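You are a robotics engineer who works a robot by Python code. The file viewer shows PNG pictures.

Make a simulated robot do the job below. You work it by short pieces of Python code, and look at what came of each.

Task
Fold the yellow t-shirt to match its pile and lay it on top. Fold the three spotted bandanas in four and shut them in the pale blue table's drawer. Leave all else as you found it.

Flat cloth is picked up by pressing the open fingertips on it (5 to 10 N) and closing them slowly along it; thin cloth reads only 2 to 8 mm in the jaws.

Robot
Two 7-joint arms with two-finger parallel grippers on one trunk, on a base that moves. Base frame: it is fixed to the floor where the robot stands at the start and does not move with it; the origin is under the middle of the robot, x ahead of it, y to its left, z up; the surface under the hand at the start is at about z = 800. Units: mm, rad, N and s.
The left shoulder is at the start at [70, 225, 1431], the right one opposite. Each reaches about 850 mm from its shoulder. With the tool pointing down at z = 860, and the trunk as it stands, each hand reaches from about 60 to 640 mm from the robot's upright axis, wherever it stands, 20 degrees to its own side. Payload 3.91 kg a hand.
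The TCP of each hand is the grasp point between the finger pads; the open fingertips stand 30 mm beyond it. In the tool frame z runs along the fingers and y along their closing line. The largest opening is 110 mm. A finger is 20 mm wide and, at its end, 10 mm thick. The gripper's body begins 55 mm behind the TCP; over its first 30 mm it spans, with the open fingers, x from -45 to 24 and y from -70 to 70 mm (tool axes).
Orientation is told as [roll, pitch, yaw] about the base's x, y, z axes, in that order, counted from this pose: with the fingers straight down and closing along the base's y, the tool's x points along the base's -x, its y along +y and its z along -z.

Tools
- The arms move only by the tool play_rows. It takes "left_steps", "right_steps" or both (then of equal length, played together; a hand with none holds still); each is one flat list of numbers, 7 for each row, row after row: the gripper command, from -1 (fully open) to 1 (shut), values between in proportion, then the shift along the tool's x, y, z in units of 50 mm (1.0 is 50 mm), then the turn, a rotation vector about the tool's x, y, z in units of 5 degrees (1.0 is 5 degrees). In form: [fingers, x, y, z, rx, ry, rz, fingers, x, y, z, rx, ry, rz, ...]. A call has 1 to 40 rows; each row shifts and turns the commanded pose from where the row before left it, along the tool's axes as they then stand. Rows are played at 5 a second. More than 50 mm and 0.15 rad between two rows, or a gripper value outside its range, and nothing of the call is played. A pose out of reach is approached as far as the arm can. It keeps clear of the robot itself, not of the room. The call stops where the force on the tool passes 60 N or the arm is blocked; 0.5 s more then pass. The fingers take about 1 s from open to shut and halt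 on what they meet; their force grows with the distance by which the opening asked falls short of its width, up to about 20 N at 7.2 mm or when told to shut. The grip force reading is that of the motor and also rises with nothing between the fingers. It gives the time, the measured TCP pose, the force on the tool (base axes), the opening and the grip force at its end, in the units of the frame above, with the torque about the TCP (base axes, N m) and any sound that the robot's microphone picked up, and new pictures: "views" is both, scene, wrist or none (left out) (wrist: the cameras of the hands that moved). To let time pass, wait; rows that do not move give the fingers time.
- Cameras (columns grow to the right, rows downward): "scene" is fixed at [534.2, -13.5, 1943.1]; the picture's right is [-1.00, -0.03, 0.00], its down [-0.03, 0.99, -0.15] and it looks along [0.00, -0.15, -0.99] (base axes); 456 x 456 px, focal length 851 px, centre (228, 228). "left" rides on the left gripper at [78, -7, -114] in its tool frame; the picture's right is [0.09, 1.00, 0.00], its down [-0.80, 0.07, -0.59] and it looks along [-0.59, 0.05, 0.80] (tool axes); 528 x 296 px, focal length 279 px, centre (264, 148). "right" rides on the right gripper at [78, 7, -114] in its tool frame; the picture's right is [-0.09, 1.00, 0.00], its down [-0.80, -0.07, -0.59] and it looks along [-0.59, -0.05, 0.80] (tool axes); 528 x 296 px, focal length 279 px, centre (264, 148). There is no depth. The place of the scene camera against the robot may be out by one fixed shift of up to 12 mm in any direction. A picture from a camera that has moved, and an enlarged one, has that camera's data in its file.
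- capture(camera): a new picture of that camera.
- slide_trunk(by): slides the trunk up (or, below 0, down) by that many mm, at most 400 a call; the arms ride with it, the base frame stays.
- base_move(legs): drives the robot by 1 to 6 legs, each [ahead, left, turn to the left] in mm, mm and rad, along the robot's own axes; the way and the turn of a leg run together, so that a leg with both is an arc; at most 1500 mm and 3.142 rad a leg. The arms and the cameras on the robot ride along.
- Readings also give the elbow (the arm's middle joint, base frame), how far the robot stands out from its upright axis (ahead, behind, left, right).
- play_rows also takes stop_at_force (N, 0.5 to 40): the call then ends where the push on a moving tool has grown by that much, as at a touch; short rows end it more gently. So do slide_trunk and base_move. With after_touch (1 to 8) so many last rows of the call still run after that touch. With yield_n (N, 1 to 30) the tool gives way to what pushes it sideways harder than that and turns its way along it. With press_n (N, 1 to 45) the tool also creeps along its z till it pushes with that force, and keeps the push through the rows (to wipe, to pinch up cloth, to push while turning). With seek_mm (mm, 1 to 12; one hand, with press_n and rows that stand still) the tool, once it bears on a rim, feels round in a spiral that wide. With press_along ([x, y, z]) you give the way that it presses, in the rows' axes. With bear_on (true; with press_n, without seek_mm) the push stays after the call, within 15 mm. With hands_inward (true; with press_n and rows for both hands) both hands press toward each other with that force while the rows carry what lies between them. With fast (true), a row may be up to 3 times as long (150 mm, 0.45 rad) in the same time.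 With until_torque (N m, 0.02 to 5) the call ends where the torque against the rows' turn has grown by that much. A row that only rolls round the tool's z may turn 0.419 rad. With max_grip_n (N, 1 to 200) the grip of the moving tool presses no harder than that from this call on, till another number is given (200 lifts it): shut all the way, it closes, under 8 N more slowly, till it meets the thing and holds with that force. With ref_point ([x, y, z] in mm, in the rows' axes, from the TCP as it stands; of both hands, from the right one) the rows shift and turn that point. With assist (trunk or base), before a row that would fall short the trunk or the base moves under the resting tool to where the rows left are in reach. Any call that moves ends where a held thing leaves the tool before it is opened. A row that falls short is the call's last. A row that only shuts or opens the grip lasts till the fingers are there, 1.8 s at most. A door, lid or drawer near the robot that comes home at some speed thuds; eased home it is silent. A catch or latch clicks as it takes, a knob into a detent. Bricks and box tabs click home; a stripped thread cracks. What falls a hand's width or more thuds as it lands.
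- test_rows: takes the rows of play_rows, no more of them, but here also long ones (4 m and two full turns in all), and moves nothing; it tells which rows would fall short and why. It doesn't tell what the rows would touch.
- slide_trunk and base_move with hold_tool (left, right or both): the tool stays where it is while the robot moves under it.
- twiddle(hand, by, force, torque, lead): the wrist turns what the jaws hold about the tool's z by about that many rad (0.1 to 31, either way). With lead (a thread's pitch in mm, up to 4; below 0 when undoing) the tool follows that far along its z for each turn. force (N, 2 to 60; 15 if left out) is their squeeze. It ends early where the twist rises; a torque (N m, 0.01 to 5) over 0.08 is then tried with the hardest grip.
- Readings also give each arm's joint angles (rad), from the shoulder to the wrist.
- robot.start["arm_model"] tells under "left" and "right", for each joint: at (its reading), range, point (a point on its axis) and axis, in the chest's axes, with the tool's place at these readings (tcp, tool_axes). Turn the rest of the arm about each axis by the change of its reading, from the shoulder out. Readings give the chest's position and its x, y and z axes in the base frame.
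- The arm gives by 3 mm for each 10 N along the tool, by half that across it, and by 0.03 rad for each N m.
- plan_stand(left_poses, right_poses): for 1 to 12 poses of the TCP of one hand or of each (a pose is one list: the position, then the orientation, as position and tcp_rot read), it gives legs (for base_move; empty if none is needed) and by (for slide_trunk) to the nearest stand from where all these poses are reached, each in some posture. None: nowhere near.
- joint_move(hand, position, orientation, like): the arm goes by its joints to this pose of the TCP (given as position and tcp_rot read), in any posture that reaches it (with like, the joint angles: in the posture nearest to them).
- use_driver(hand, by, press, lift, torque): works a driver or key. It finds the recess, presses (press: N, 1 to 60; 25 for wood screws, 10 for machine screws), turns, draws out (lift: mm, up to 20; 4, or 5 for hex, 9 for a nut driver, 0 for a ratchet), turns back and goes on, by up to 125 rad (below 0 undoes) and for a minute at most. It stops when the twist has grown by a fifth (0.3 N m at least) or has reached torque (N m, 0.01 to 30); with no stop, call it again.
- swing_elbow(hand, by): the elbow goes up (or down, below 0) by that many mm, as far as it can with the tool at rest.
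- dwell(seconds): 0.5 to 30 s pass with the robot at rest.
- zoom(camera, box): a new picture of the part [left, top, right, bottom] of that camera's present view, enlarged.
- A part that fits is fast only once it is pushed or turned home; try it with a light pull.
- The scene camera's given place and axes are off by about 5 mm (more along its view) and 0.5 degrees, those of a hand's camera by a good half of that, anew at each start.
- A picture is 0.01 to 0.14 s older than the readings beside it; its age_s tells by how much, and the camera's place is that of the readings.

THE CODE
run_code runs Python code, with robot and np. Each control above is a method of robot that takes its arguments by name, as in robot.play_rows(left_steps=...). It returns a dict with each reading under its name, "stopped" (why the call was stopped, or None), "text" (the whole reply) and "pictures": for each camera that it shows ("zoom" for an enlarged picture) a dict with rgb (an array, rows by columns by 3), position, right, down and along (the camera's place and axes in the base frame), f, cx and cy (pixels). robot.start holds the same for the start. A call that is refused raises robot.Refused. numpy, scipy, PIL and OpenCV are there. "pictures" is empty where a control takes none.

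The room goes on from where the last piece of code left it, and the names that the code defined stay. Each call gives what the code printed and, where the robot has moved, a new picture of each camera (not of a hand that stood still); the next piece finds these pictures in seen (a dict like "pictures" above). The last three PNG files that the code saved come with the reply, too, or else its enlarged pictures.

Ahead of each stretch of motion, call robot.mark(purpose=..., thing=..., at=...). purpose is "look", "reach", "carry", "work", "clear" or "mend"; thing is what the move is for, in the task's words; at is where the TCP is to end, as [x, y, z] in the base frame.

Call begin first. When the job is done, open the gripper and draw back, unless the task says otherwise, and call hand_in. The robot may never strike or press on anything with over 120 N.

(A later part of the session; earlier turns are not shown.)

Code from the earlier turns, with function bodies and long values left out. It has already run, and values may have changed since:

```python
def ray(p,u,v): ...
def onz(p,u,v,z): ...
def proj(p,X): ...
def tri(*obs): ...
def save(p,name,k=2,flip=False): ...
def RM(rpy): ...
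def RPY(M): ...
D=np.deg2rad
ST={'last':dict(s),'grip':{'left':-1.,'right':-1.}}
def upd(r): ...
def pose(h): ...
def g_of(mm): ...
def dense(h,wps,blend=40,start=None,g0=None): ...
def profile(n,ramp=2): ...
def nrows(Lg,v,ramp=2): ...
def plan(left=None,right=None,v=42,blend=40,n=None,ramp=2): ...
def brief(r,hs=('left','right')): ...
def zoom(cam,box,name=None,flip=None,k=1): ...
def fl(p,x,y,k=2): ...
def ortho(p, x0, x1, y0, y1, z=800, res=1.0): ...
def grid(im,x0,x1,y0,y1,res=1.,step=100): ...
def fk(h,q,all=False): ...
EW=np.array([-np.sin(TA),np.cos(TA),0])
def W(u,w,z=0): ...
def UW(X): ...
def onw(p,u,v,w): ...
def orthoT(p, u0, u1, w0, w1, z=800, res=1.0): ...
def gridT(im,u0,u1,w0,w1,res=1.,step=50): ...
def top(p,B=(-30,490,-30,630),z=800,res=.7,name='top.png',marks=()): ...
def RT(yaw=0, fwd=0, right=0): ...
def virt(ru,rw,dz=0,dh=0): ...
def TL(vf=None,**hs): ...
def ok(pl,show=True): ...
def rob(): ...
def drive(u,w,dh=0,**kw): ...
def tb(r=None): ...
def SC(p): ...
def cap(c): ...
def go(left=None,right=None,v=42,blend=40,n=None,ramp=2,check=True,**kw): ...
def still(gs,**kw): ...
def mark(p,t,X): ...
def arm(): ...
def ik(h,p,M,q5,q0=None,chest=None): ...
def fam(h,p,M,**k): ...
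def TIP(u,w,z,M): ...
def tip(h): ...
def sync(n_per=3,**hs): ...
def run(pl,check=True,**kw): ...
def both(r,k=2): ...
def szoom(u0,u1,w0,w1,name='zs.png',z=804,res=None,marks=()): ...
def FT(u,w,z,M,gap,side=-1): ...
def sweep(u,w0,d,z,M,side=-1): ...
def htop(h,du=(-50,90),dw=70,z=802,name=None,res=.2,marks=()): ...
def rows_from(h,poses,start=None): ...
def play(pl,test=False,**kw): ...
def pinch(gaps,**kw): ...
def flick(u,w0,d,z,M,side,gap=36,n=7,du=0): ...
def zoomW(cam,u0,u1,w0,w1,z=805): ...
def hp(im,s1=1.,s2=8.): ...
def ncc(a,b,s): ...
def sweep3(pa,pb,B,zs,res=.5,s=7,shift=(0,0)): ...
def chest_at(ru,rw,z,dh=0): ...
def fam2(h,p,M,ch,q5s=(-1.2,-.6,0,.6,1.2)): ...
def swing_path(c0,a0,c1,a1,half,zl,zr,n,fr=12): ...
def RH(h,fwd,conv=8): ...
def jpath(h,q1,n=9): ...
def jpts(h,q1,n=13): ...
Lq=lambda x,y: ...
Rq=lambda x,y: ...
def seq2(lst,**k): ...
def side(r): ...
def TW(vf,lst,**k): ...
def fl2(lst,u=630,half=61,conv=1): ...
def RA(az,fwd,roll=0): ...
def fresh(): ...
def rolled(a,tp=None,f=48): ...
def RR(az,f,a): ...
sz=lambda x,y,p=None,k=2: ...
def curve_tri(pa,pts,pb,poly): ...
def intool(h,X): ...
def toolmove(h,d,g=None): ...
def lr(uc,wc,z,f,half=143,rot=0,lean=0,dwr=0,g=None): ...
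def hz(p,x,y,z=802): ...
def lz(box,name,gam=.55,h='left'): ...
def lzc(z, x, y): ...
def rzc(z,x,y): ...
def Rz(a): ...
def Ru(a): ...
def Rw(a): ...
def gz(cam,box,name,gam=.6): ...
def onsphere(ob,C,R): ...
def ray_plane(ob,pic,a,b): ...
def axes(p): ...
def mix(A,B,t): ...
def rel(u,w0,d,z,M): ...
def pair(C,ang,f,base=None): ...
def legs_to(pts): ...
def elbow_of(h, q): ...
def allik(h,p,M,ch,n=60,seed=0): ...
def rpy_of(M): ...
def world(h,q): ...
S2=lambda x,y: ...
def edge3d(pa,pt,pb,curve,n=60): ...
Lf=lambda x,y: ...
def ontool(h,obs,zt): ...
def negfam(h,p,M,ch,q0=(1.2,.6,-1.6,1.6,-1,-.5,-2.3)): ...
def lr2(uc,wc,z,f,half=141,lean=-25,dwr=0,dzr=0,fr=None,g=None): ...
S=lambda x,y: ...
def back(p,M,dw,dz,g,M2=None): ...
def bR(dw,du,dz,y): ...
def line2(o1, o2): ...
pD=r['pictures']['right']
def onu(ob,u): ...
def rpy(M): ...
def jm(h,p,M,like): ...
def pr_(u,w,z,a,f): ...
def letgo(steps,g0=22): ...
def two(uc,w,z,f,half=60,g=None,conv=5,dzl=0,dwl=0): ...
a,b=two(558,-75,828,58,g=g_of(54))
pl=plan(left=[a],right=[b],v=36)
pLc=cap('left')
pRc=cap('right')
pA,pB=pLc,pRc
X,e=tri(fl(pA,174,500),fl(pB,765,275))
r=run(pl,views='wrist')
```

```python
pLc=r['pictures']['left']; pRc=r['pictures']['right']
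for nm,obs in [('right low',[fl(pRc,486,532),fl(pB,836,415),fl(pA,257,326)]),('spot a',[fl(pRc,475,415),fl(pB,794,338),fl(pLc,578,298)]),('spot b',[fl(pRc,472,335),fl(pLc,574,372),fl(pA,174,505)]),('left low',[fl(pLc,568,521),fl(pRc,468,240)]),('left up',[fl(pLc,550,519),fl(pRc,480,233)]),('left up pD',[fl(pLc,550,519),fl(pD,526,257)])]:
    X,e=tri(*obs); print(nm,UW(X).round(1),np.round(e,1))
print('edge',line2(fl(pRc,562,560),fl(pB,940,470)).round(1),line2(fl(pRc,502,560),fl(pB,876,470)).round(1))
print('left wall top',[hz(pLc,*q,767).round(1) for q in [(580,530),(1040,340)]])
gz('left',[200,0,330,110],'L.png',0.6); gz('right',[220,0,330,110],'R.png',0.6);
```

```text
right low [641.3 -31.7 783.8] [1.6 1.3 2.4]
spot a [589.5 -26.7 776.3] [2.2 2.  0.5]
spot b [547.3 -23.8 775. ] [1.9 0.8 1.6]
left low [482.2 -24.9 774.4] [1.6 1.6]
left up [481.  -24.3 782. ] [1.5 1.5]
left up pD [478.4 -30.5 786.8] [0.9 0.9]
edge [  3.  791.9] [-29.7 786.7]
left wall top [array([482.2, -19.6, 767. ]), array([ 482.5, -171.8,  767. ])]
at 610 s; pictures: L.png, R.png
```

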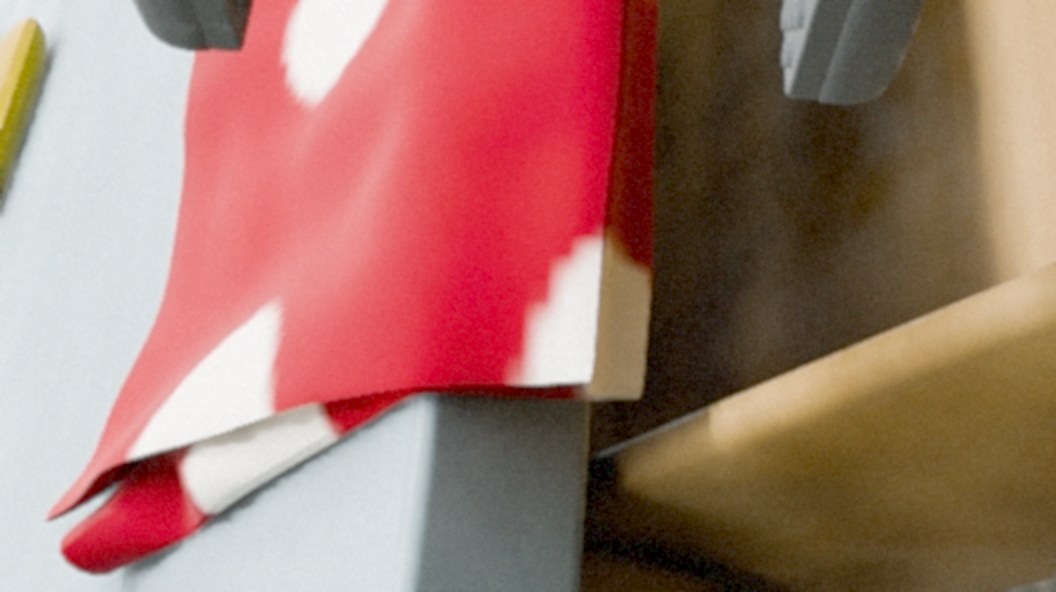

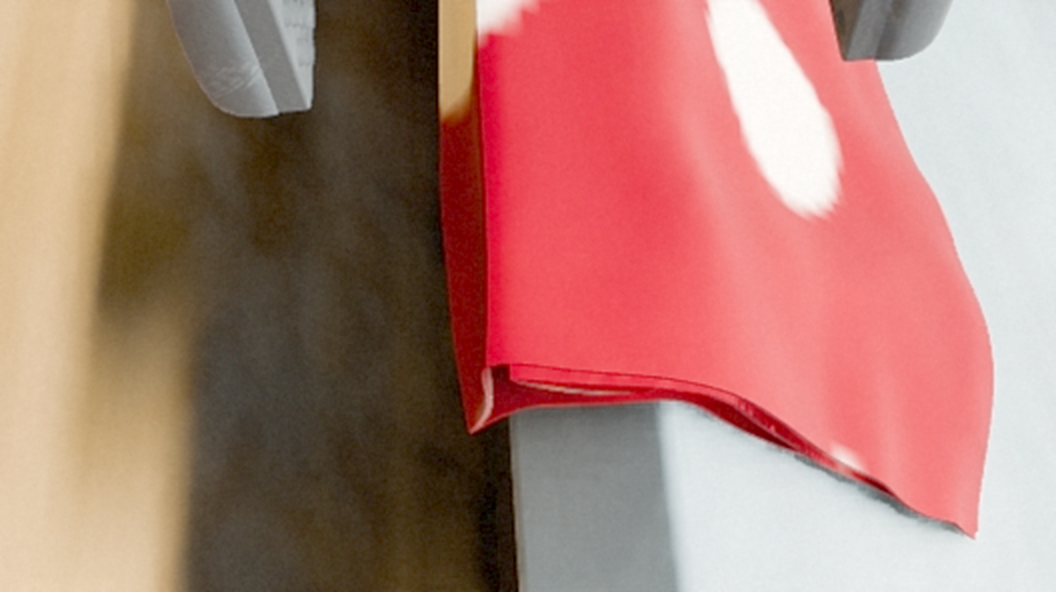

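```python
f=60; ey=np.array([np.cos(D(f)),np.sin(D(f))])
def lowtip(w,z,o,g=None):
    c=np.array([w,z])+o/2*ey; return two(562.5,c[0],c[1],f,half=59.5,g=g_of(o) if g is None else g)
way=[lowtip(-52,772,66),lowtip(-34,767,66),lowtip(-17,766,66)]
pl=sync(3,left=[x[0] for x in way],right=[x[1] for x in way]); ok(pl)
mark('reach','red bandana',way[-1][0][0])
r=run(pl,views='wrist'); both(r)
```

```text
11 rows: every row is in reach
t 612.8 stopped None robot u,w,dh [ 575.6 -513.3    0.2] chest z 1323.9
  left uwz [500.9 -25.8 809.5] lean fwd/right 60.3 10.1 yaw -94.3 F [-0.3, -3.2, -0.3] gap 66.2 gf 0.1
  right uwz [624.8 -25.9 810. ] lean fwd/right 59.8 -9.0 yaw 94.0 F [-2.0, -2.2, -2.8] gap 66.5 gf 0.1
left q [0.54, 0.5, -1.74, 1.44, 0.85, -0.72, -0.52] elbow(chest) [ 204.7  351.1 -234.2]
right q [0.47, 0.44, -1.63, 1.41, 0.85, -0.71, -0.62] elbow(chest) [ 192.2 -334.3 -249.4]
at 613 s; pictures: scene, right, left, l.png, r.png
```

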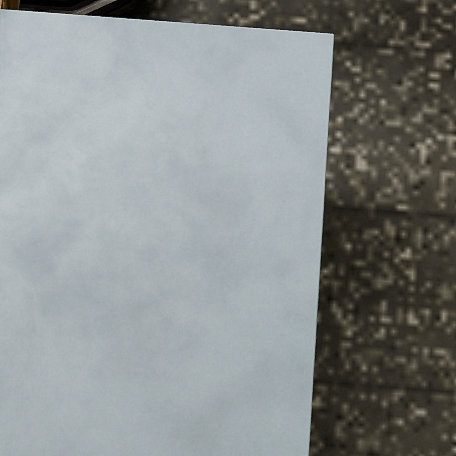

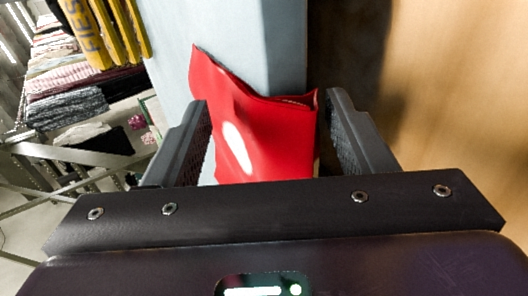

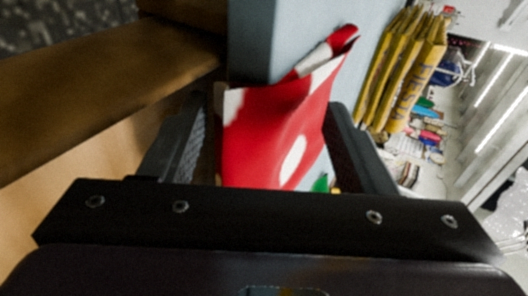

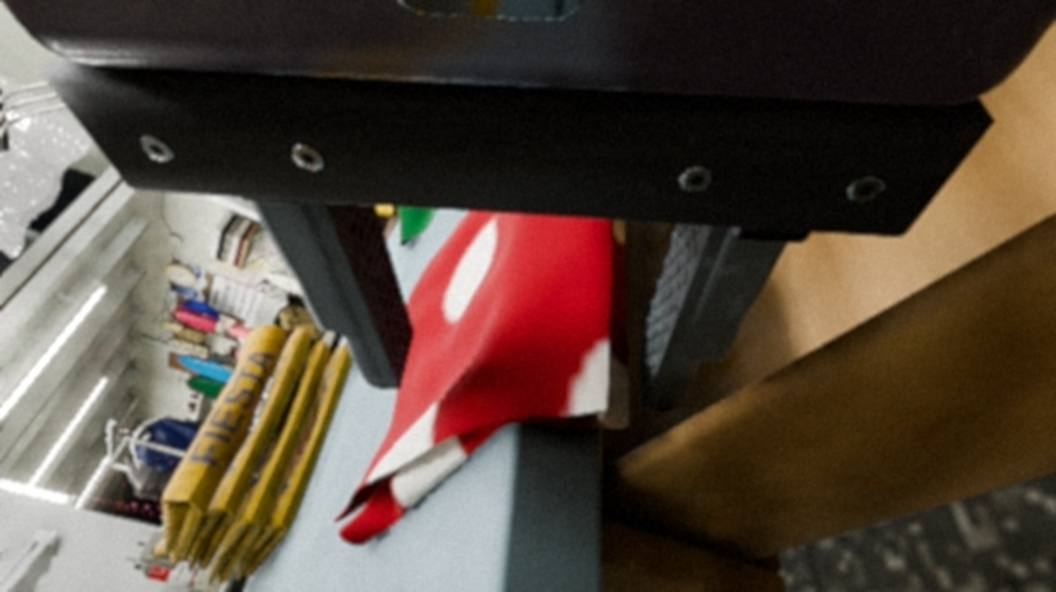

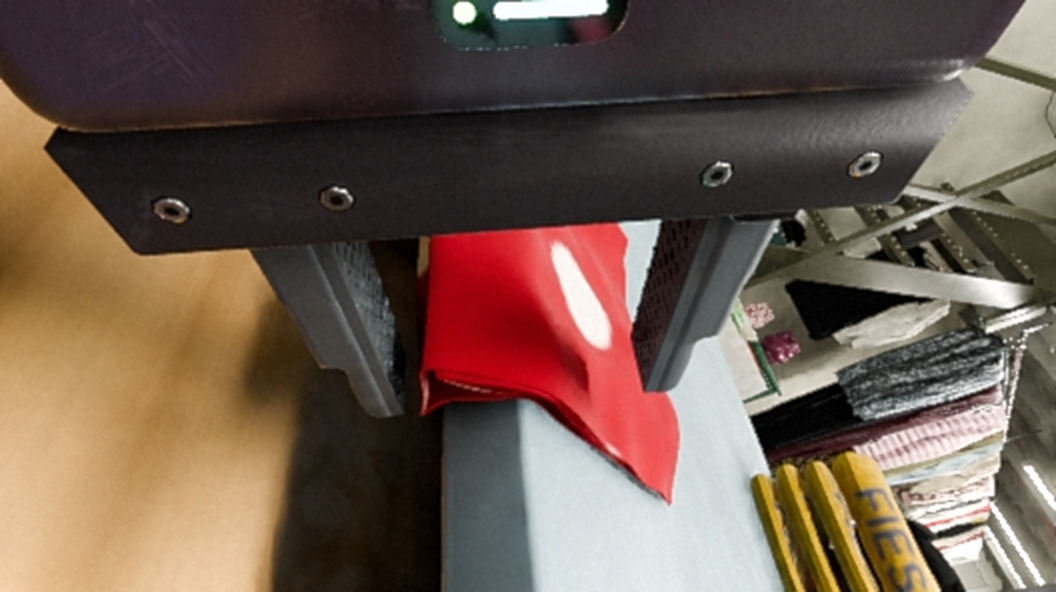

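```python
Lp=[(-17,772),(-18,780),(-18,788),(-18,796),(-18,803),(-17,808),(-16,811),(-15,812),(-14,812),(-14,812),(-14,812)]
os_=[66,62,57,52,46,39,32,25,18,11,4]
way=[lowtip(w,z,o,g=(1. if o==4 else None)) for (w,z),o in zip(Lp,os_)]
way=way[:-1]
pl={'left':[x[0] for x in way],'right':[x[1] for x in way]}; ok(pl)
mark('reach','red bandana',way[-1][0][0])
r=run(pl,views='wrist'); both(r)
```

```text
10 rows: every row is in reach
t 616.4 stopped stopped in row 10 (left hand): the held thing left the tool; the commanded pose is now the measured one robot u,w,dh [ 575.6 -513.3    0.2] chest z 1323.9
  left uwz [500.2 -37.3 831.1] lean fwd/right 60.0 9.8 yaw -94.2 F [0.8, -0.7, 0.2] gap 10.1 gf 19.5
  right uwz [624.9 -36.9 831.2] lean fwd/right 60.0 -10.3 yaw 94.4 F [-1.3, -0.4, -0.2] gap 11.5 gf 0.0
   stopped in row 10 (left hand): the held thing left the tool; the commanded pose is now the measured one
left q [0.55, 0.55, -1.74, 1.55, 0.89, -0.76, -0.59] elbow(chest) [ 202.1  364.  -228.3]
right q [0.49, 0.48, -1.66, 1.52, 0.9, -0.75, -0.67] elbow(chest) [ 193.9 -347.2 -243.3]
at 616 s; pictures: scene, right, left, l.png, r.png
```

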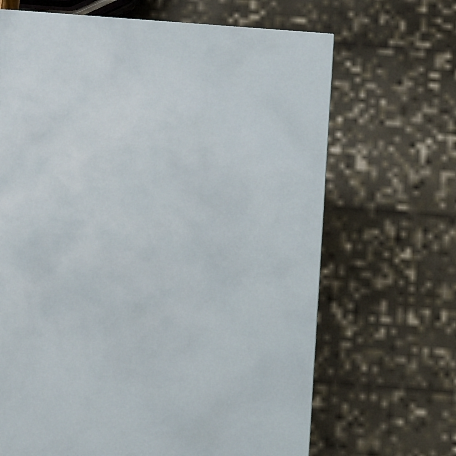

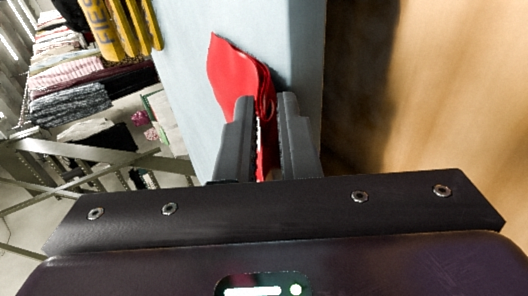

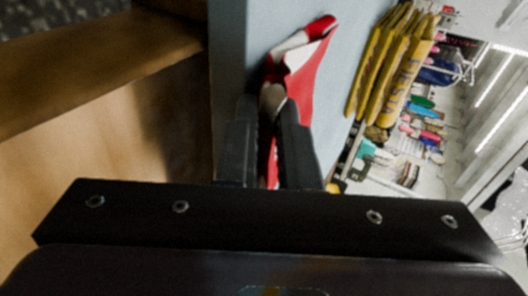

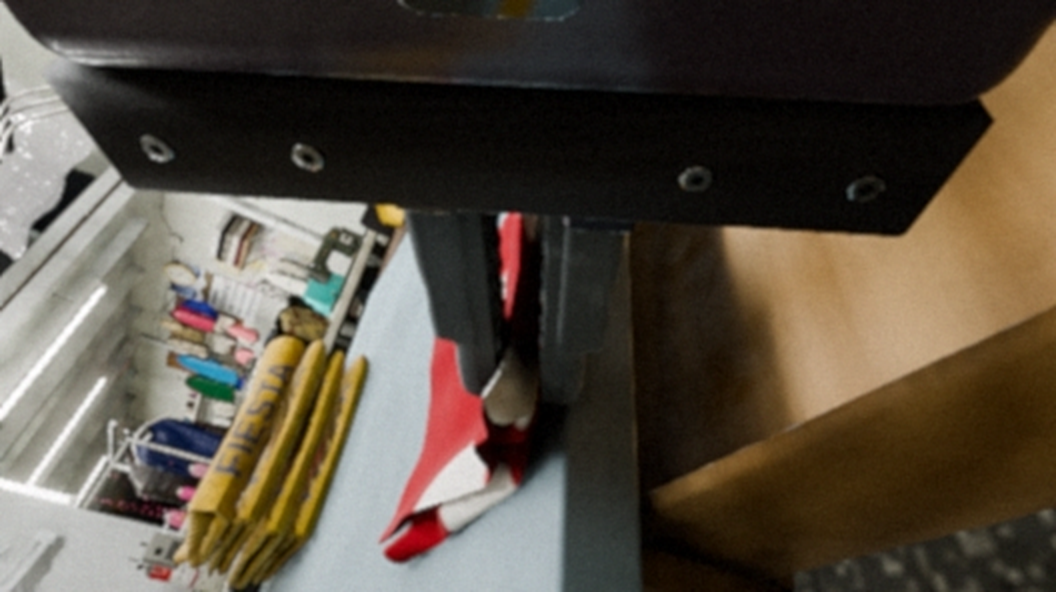

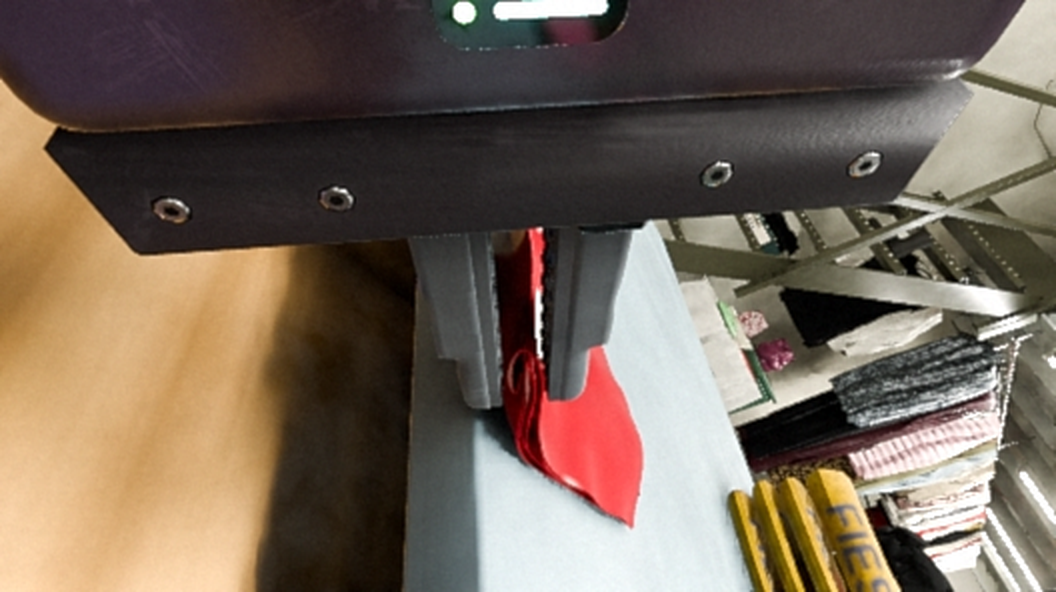

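```python
pLc=gz('left',[220,30,320,140],'L.png',0.45); pRc=gz('right',[220,30,320,140],'R.png',0.55)
print(ST['grip'])
```

```text
{'left': 0.8, 'right': 0.8}
at 616 s; pictures: L.png, R.png
```

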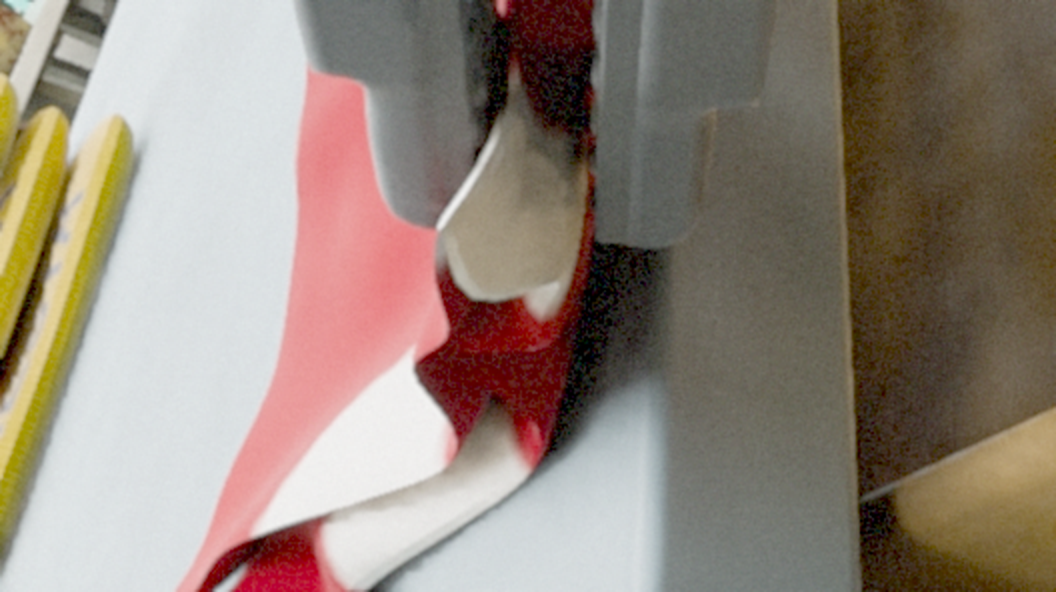

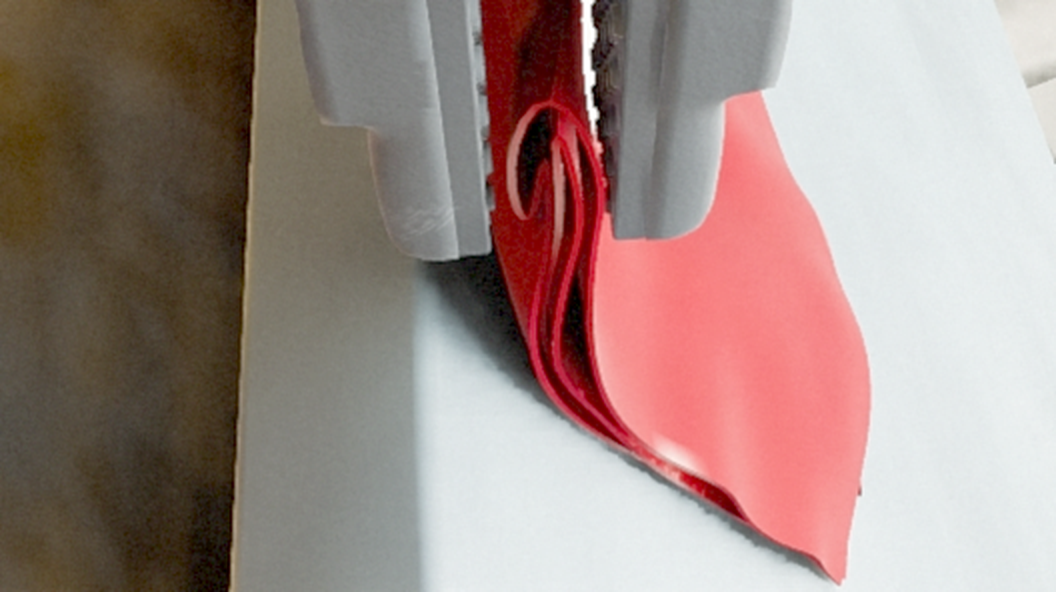

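```python
mark('reach','red bandana',pose('left')[0])
r=still({'left':[1.,1.],'right':[1.,1.]})
pLc=gz('left',[220,30,320,140],'L.png',0.45); pRc=gz('right',[220,30,320,140],'R.png',0.55)
```

```text
t 618.2 stopped None robot u,w,dh [ 575.6 -513.3    0.2] chest z 1323.9
  left uwz [500.2 -37.3 831.2] lean fwd/right 60.0 9.8 yaw -94.2 F [0.8, -0.9, 0.2] gap 10.1 gf 19.5
  right uwz [624.8 -37.2 830.9] lean fwd/right 59.8 -10.2 yaw 94.4 F [-1.4, -0.5, -0.6] gap 4.1 gf 19.7
at 618 s; pictures: scene, right, L.png, R.png
```

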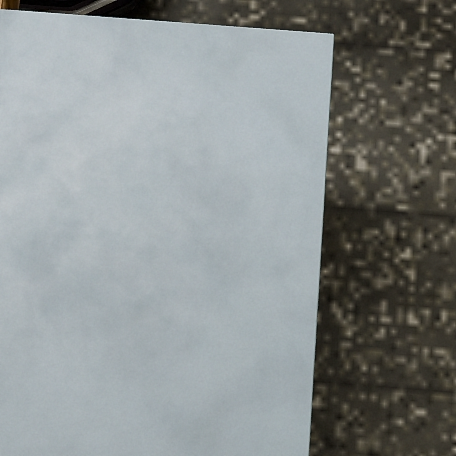

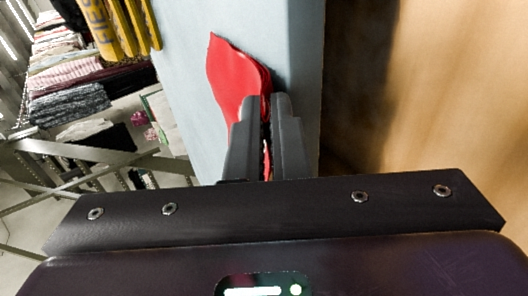

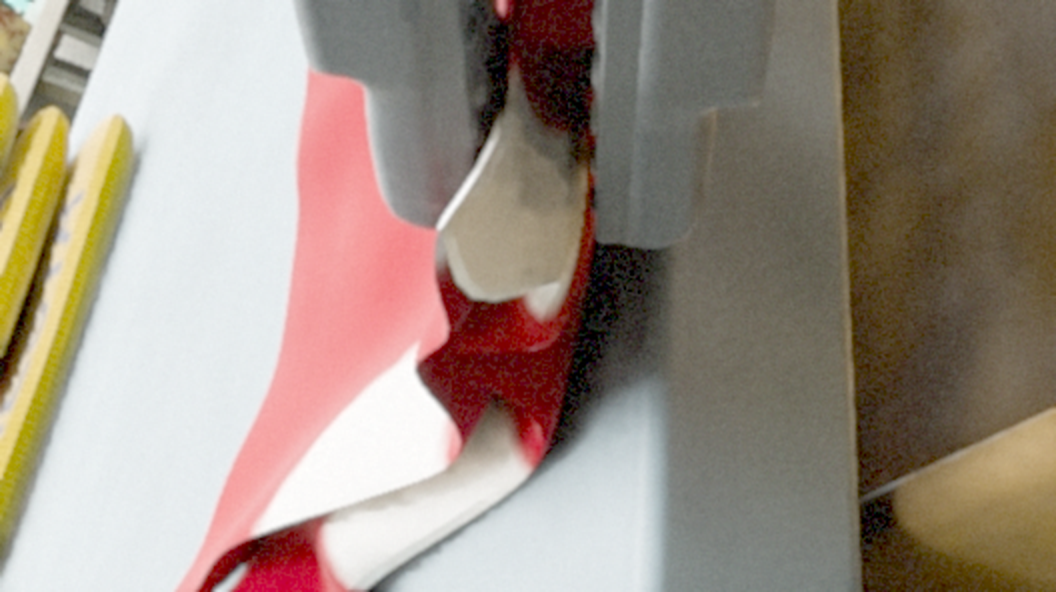

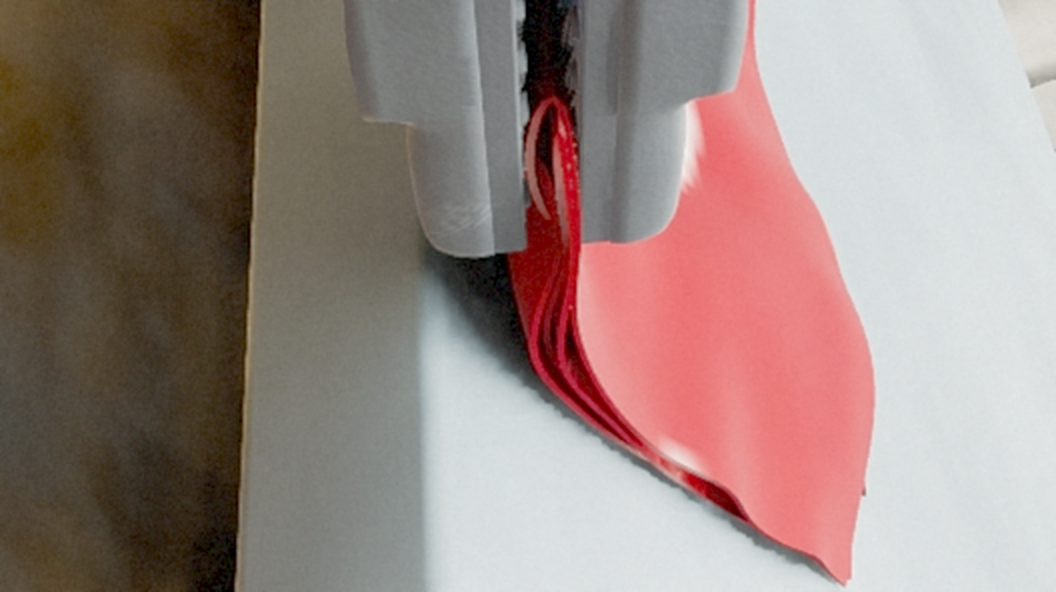

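```python
way=[two(565,-14,840,50,half=59.5,g=1.),two(572,-18,875,38,half=59.5,g=1.),two(582,-22,905,28,half=59.5,g=1.)]
pl=sync(3.2,left=[x[0] for x in way],right=[x[1] for x in way]); ok(pl)
mark('carry','red bandana: into the drawer',way[-1][0][0])
r=run(pl,views='wrist'); both(r)
```

```text
12 rows: every row is in reach
t 621.0 stopped None robot u,w,dh [ 575.6 -513.3    0.2] chest z 1324.1
  left uwz [519.8 -36.4 930.7] lean fwd/right 27.8 5.7 yaw -92.2 F [-0.2, 0.5, -0.1] gap 9.8 gf 18.5
  right uwz [644.8 -36.3 931.3] lean fwd/right 28.4 -5.8 yaw 92.5 F [-2.5, 0.7, -2.5] gap 3.8 gf 19.8
left q [0.18, 0.31, -0.57, 1.87, -0.72, -1.34, -0.22] elbow(chest) [ 136.   306.1 -280.7]
right q [0.09, 0.3, -0.51, 1.92, -0.54, -1.34, -0.46] elbow(chest) [ 110.  -304.8 -285.7]
at 621 s; pictures: scene, right, left, l.png, r.png
```

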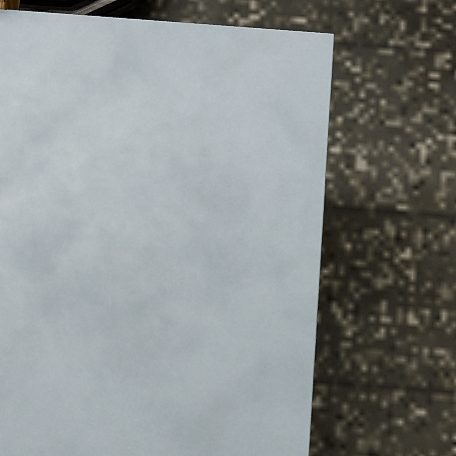

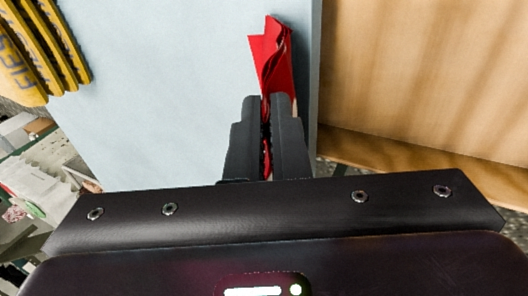

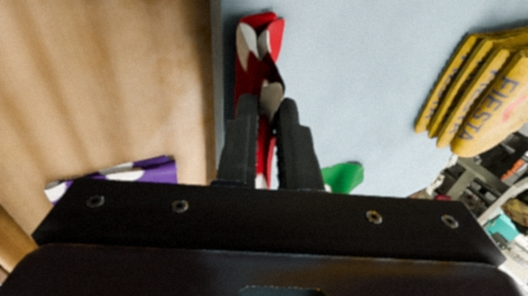

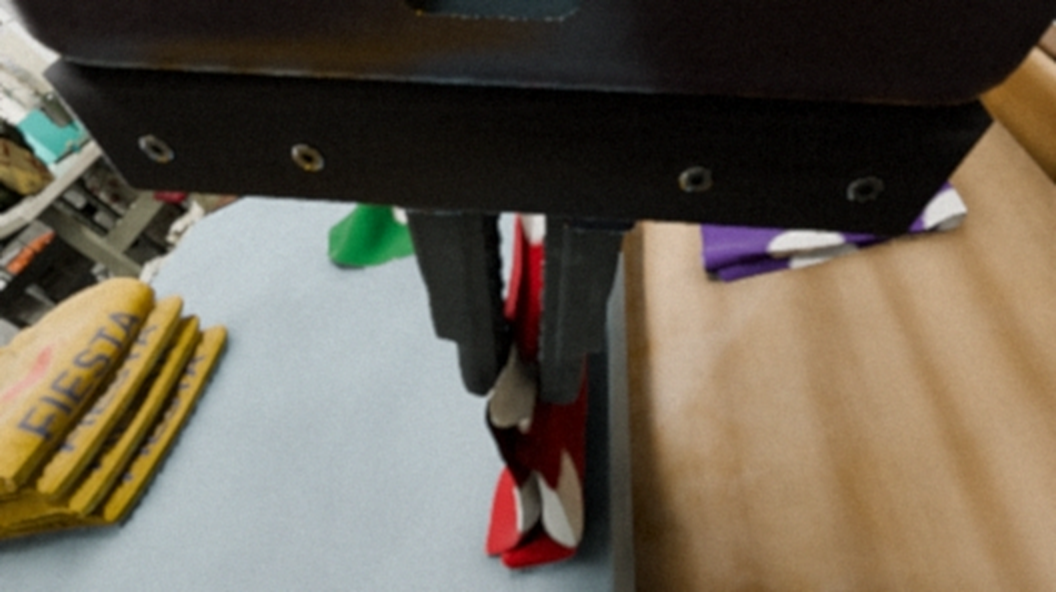

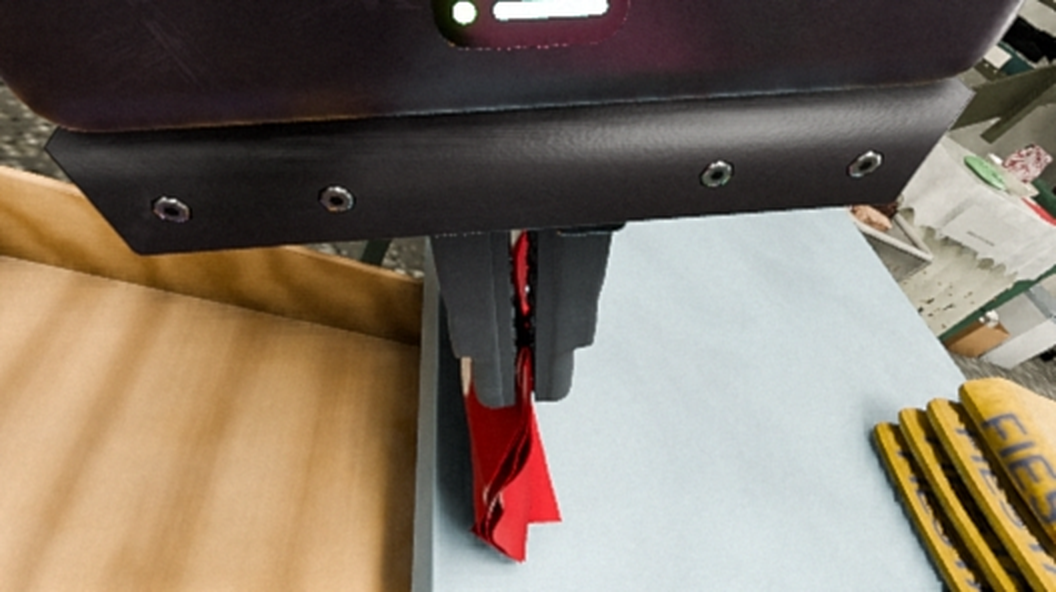

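```python
way=[two(592,-27,932,24,half=59.5,g=1.),two(598,-42,946,22,half=59.5,g=1.),two(600,-54,925,21,half=59.5,g=1.),two(600,-48,890,20,half=59.5,g=1.),two(600,-38,858,20,half=59.5,g=1.)]
pl=sync(2.6,left=[x[0] for x in way],right=[x[1] for x in way]); ok(pl)
mark('carry','red bandana: into the drawer',way[-1][0][0])
r=run(pl,views='wrist'); both(r)
```

```text
15 rows: every row is in reach
t 624.6 stopped None robot u,w,dh [ 575.6 -513.3    0.2] chest z 1323.6
  left uwz [537.9 -48.  886.5] lean fwd/right 20.3 5.1 yaw -91.9 F [-0.1, 0.9, 0.7] gap 9.8 gf 18.2
  right uwz [661.7 -48.1 886.6] lean fwd/right 19.9 -5.1 yaw 91.5 F [-0.7, -0.4, 0.6] gap 3.8 gf 20.0
left q [0.18, 0.21, -0.57, 1.72, -0.75, -1.35, -0.24] elbow(chest) [ 136.3  278.  -287.2]
right q [0.03, 0.19, -0.35, 1.8, -0.68, -1.36, -0.5] elbow(chest) [  93.5 -273.7 -295.3]
at 625 s; pictures: scene, right, left, l.png, r.png
```

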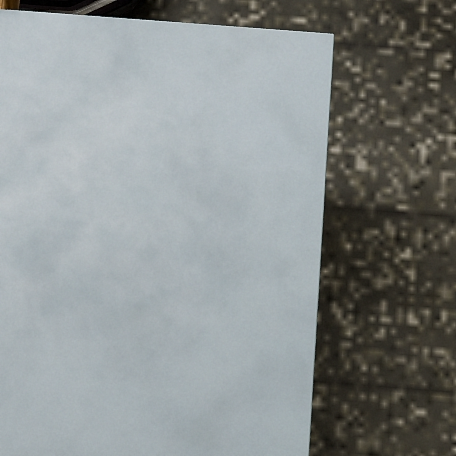

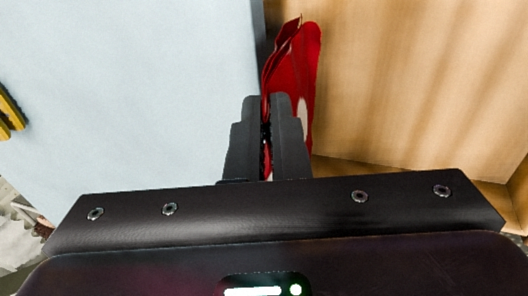

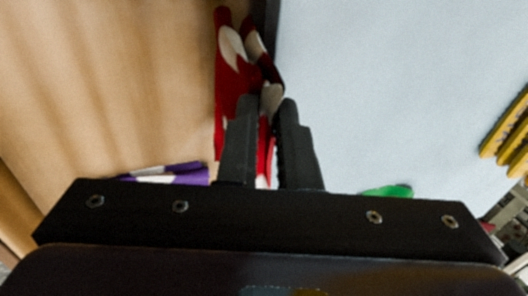

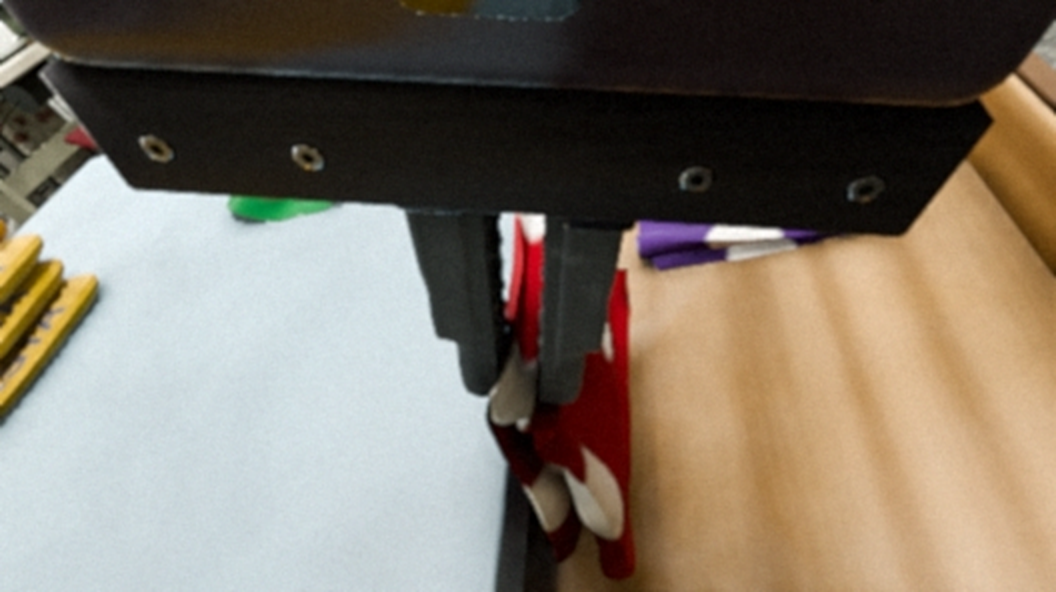

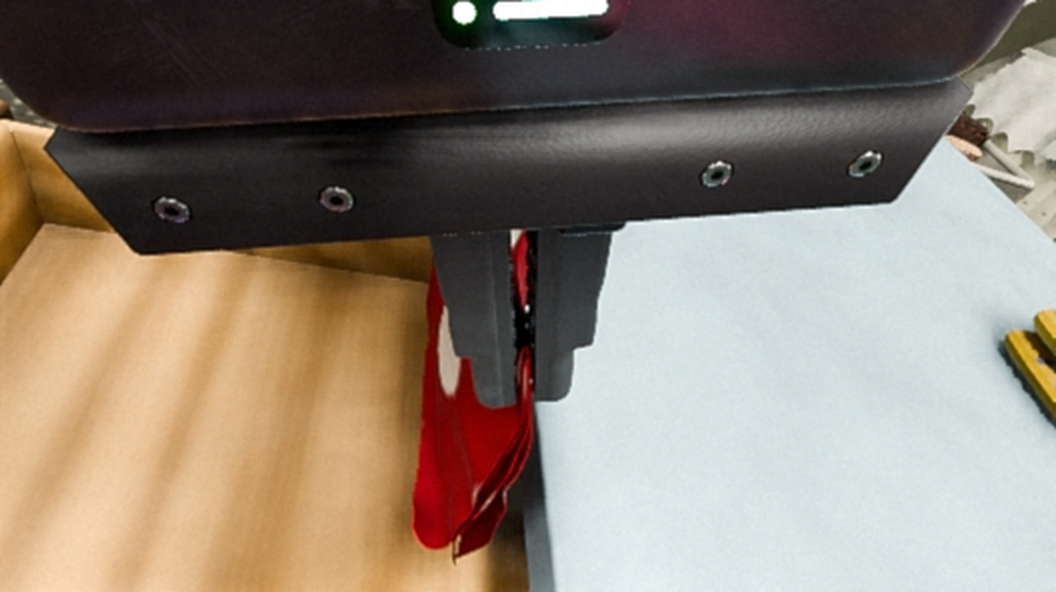

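```python
pLc=gz('left',[200,0,300,100],'L.png',0.45); pRc=gz('right',[250,0,340,100],'R.png',0.45)
```

```text
at 625 s; pictures: L.png, R.png
```

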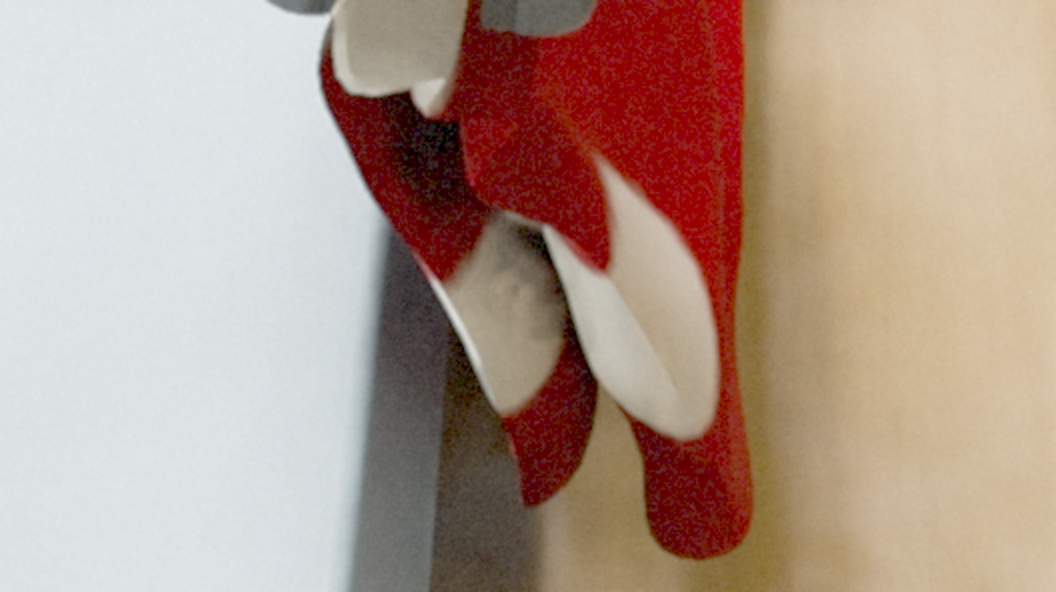

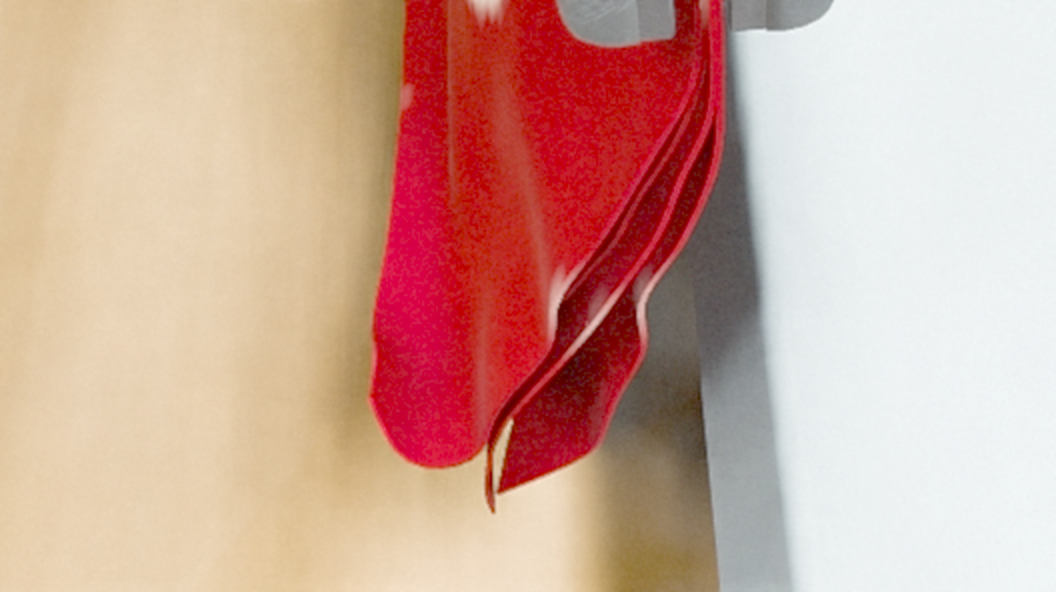

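```python
pts=[(-50,843,20),(-74,829,20),(-101,813,20),(-130,787,19),(-157,757,19),(-178,735,18),(-189,727,18)]
way=[two(600,w,z,f,half=59.5,g=1.) for w,z,f in pts]
pl=sync(2.7,left=[x[0] for x in way],right=[x[1] for x in way]); ok(pl)
mark('carry','red bandana: into the drawer',way[-1][0][0])
r=run(pl,views='wrist'); both(r)
```

```text
21 rows: every row is in reach
t 629.8 stopped None robot u,w,dh [ 575.6 -513.3    0.2] chest z 1323.7
  left uwz [ 538.3 -197.8  755.9] lean fwd/right 17.8 5.5 yaw -91.5 F [-0.8, 0.6, 1.0] gap 3.4 gf 5.9
  right uwz [ 662.1 -198.8  755.6] lean fwd/right 18.0 -5.4 yaw 91.5 F [0.5, 2.2, -1.6] gap 3.8 gf 20.0
left q [0.18, 0.54, -1.24, 1.72, -0.14, -1.07, -0.16] elbow(chest) [ 122.2  363.4 -260.5]
right q [-0.06, 0.61, -0.97, 1.79, -0.06, -1.01, -0.42] elbow(chest) [  63.5 -382.2 -255.5]
at 630 s; pictures: scene, right, left, l.png, r.png
```

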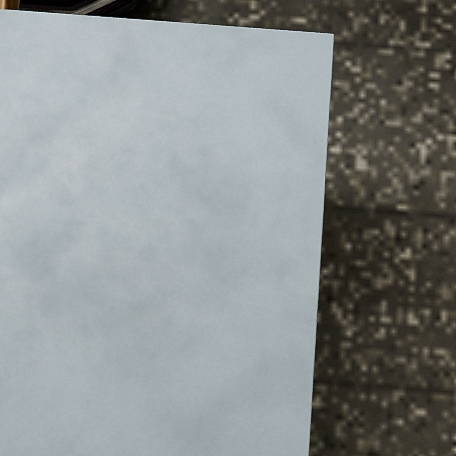

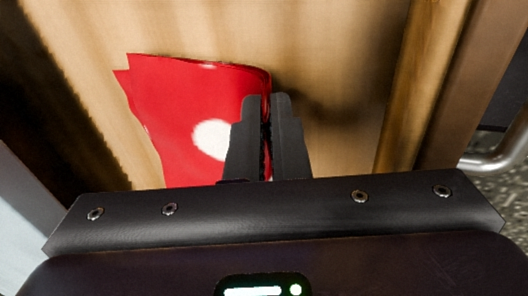

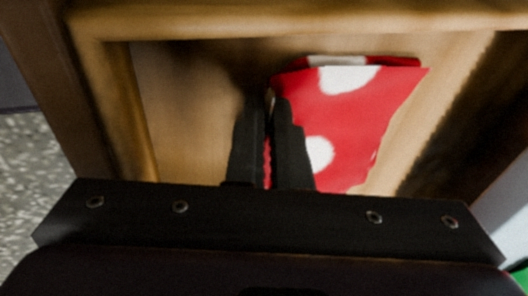

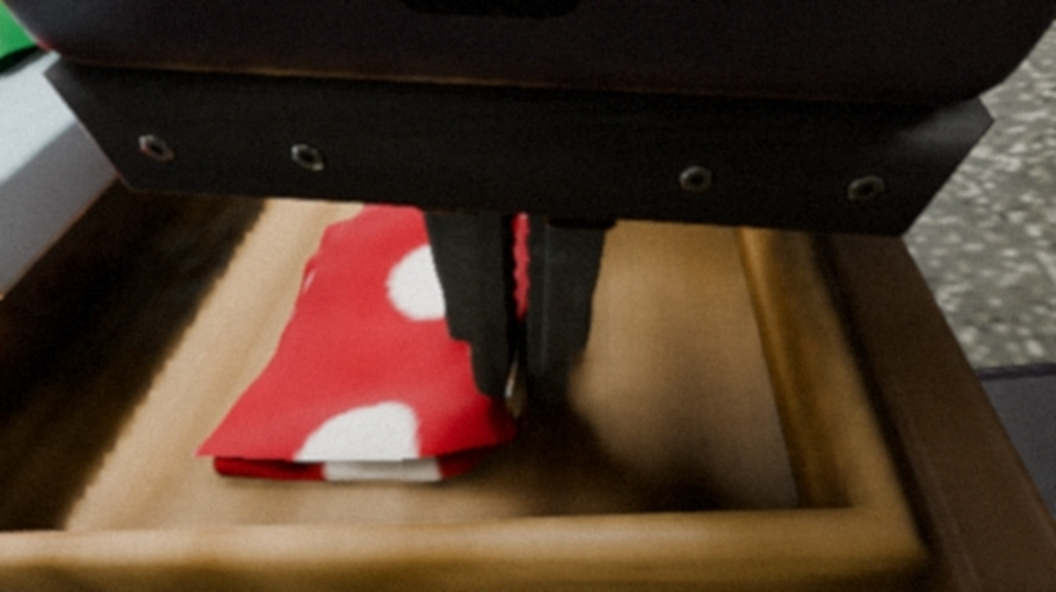

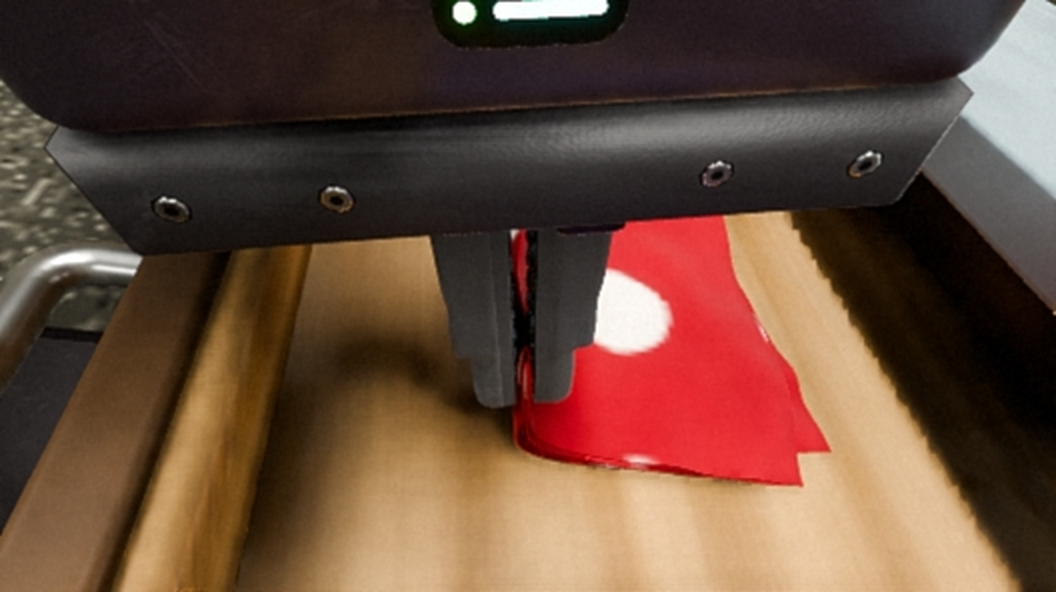

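```python
pl=letgo([(0,0),(0,0),(-1,1),(-6,3),(-12,7),(-18,14),(-22,26),(-23,46),(-21,72),(-17,98),(-13,114)])
mark('clear','red bandana',pl['left'][-1][0])
r=run(pl,views='wrist'); both(r)
top(r['pictures']['right'],B=(470,750,-290,10),z=711,res=.4,name='top.png')
```

```text
t 633.1 stopped None robot u,w,dh [ 575.6 -513.3    0.2] chest z 1323.6
  left uwz [ 538.1 -211.3  870.1] lean fwd/right 17.8 5.5 yaw -91.5 F [1.3, 0.3, -1.1] gap 22.3 gf 0.1
  right uwz [ 661.6 -211.3  869.9] lean fwd/right 17.9 -5.4 yaw 91.5 F [-0.6, 0.4, -2.6] gap 21.8 gf 0.0
left q [-0.03, 0.55, -0.93, 2.1, -0.36, -1.37, -0.19] elbow(chest) [  71.4  367.  -264.6]
right q [-0.25, 0.61, -0.7, 2.18, -0.28, -1.29, -0.39] elbow(chest) [  20.  -386.3 -248.5]
at 633 s; pictures: scene, right, left, l.png, r.png, top.png
```

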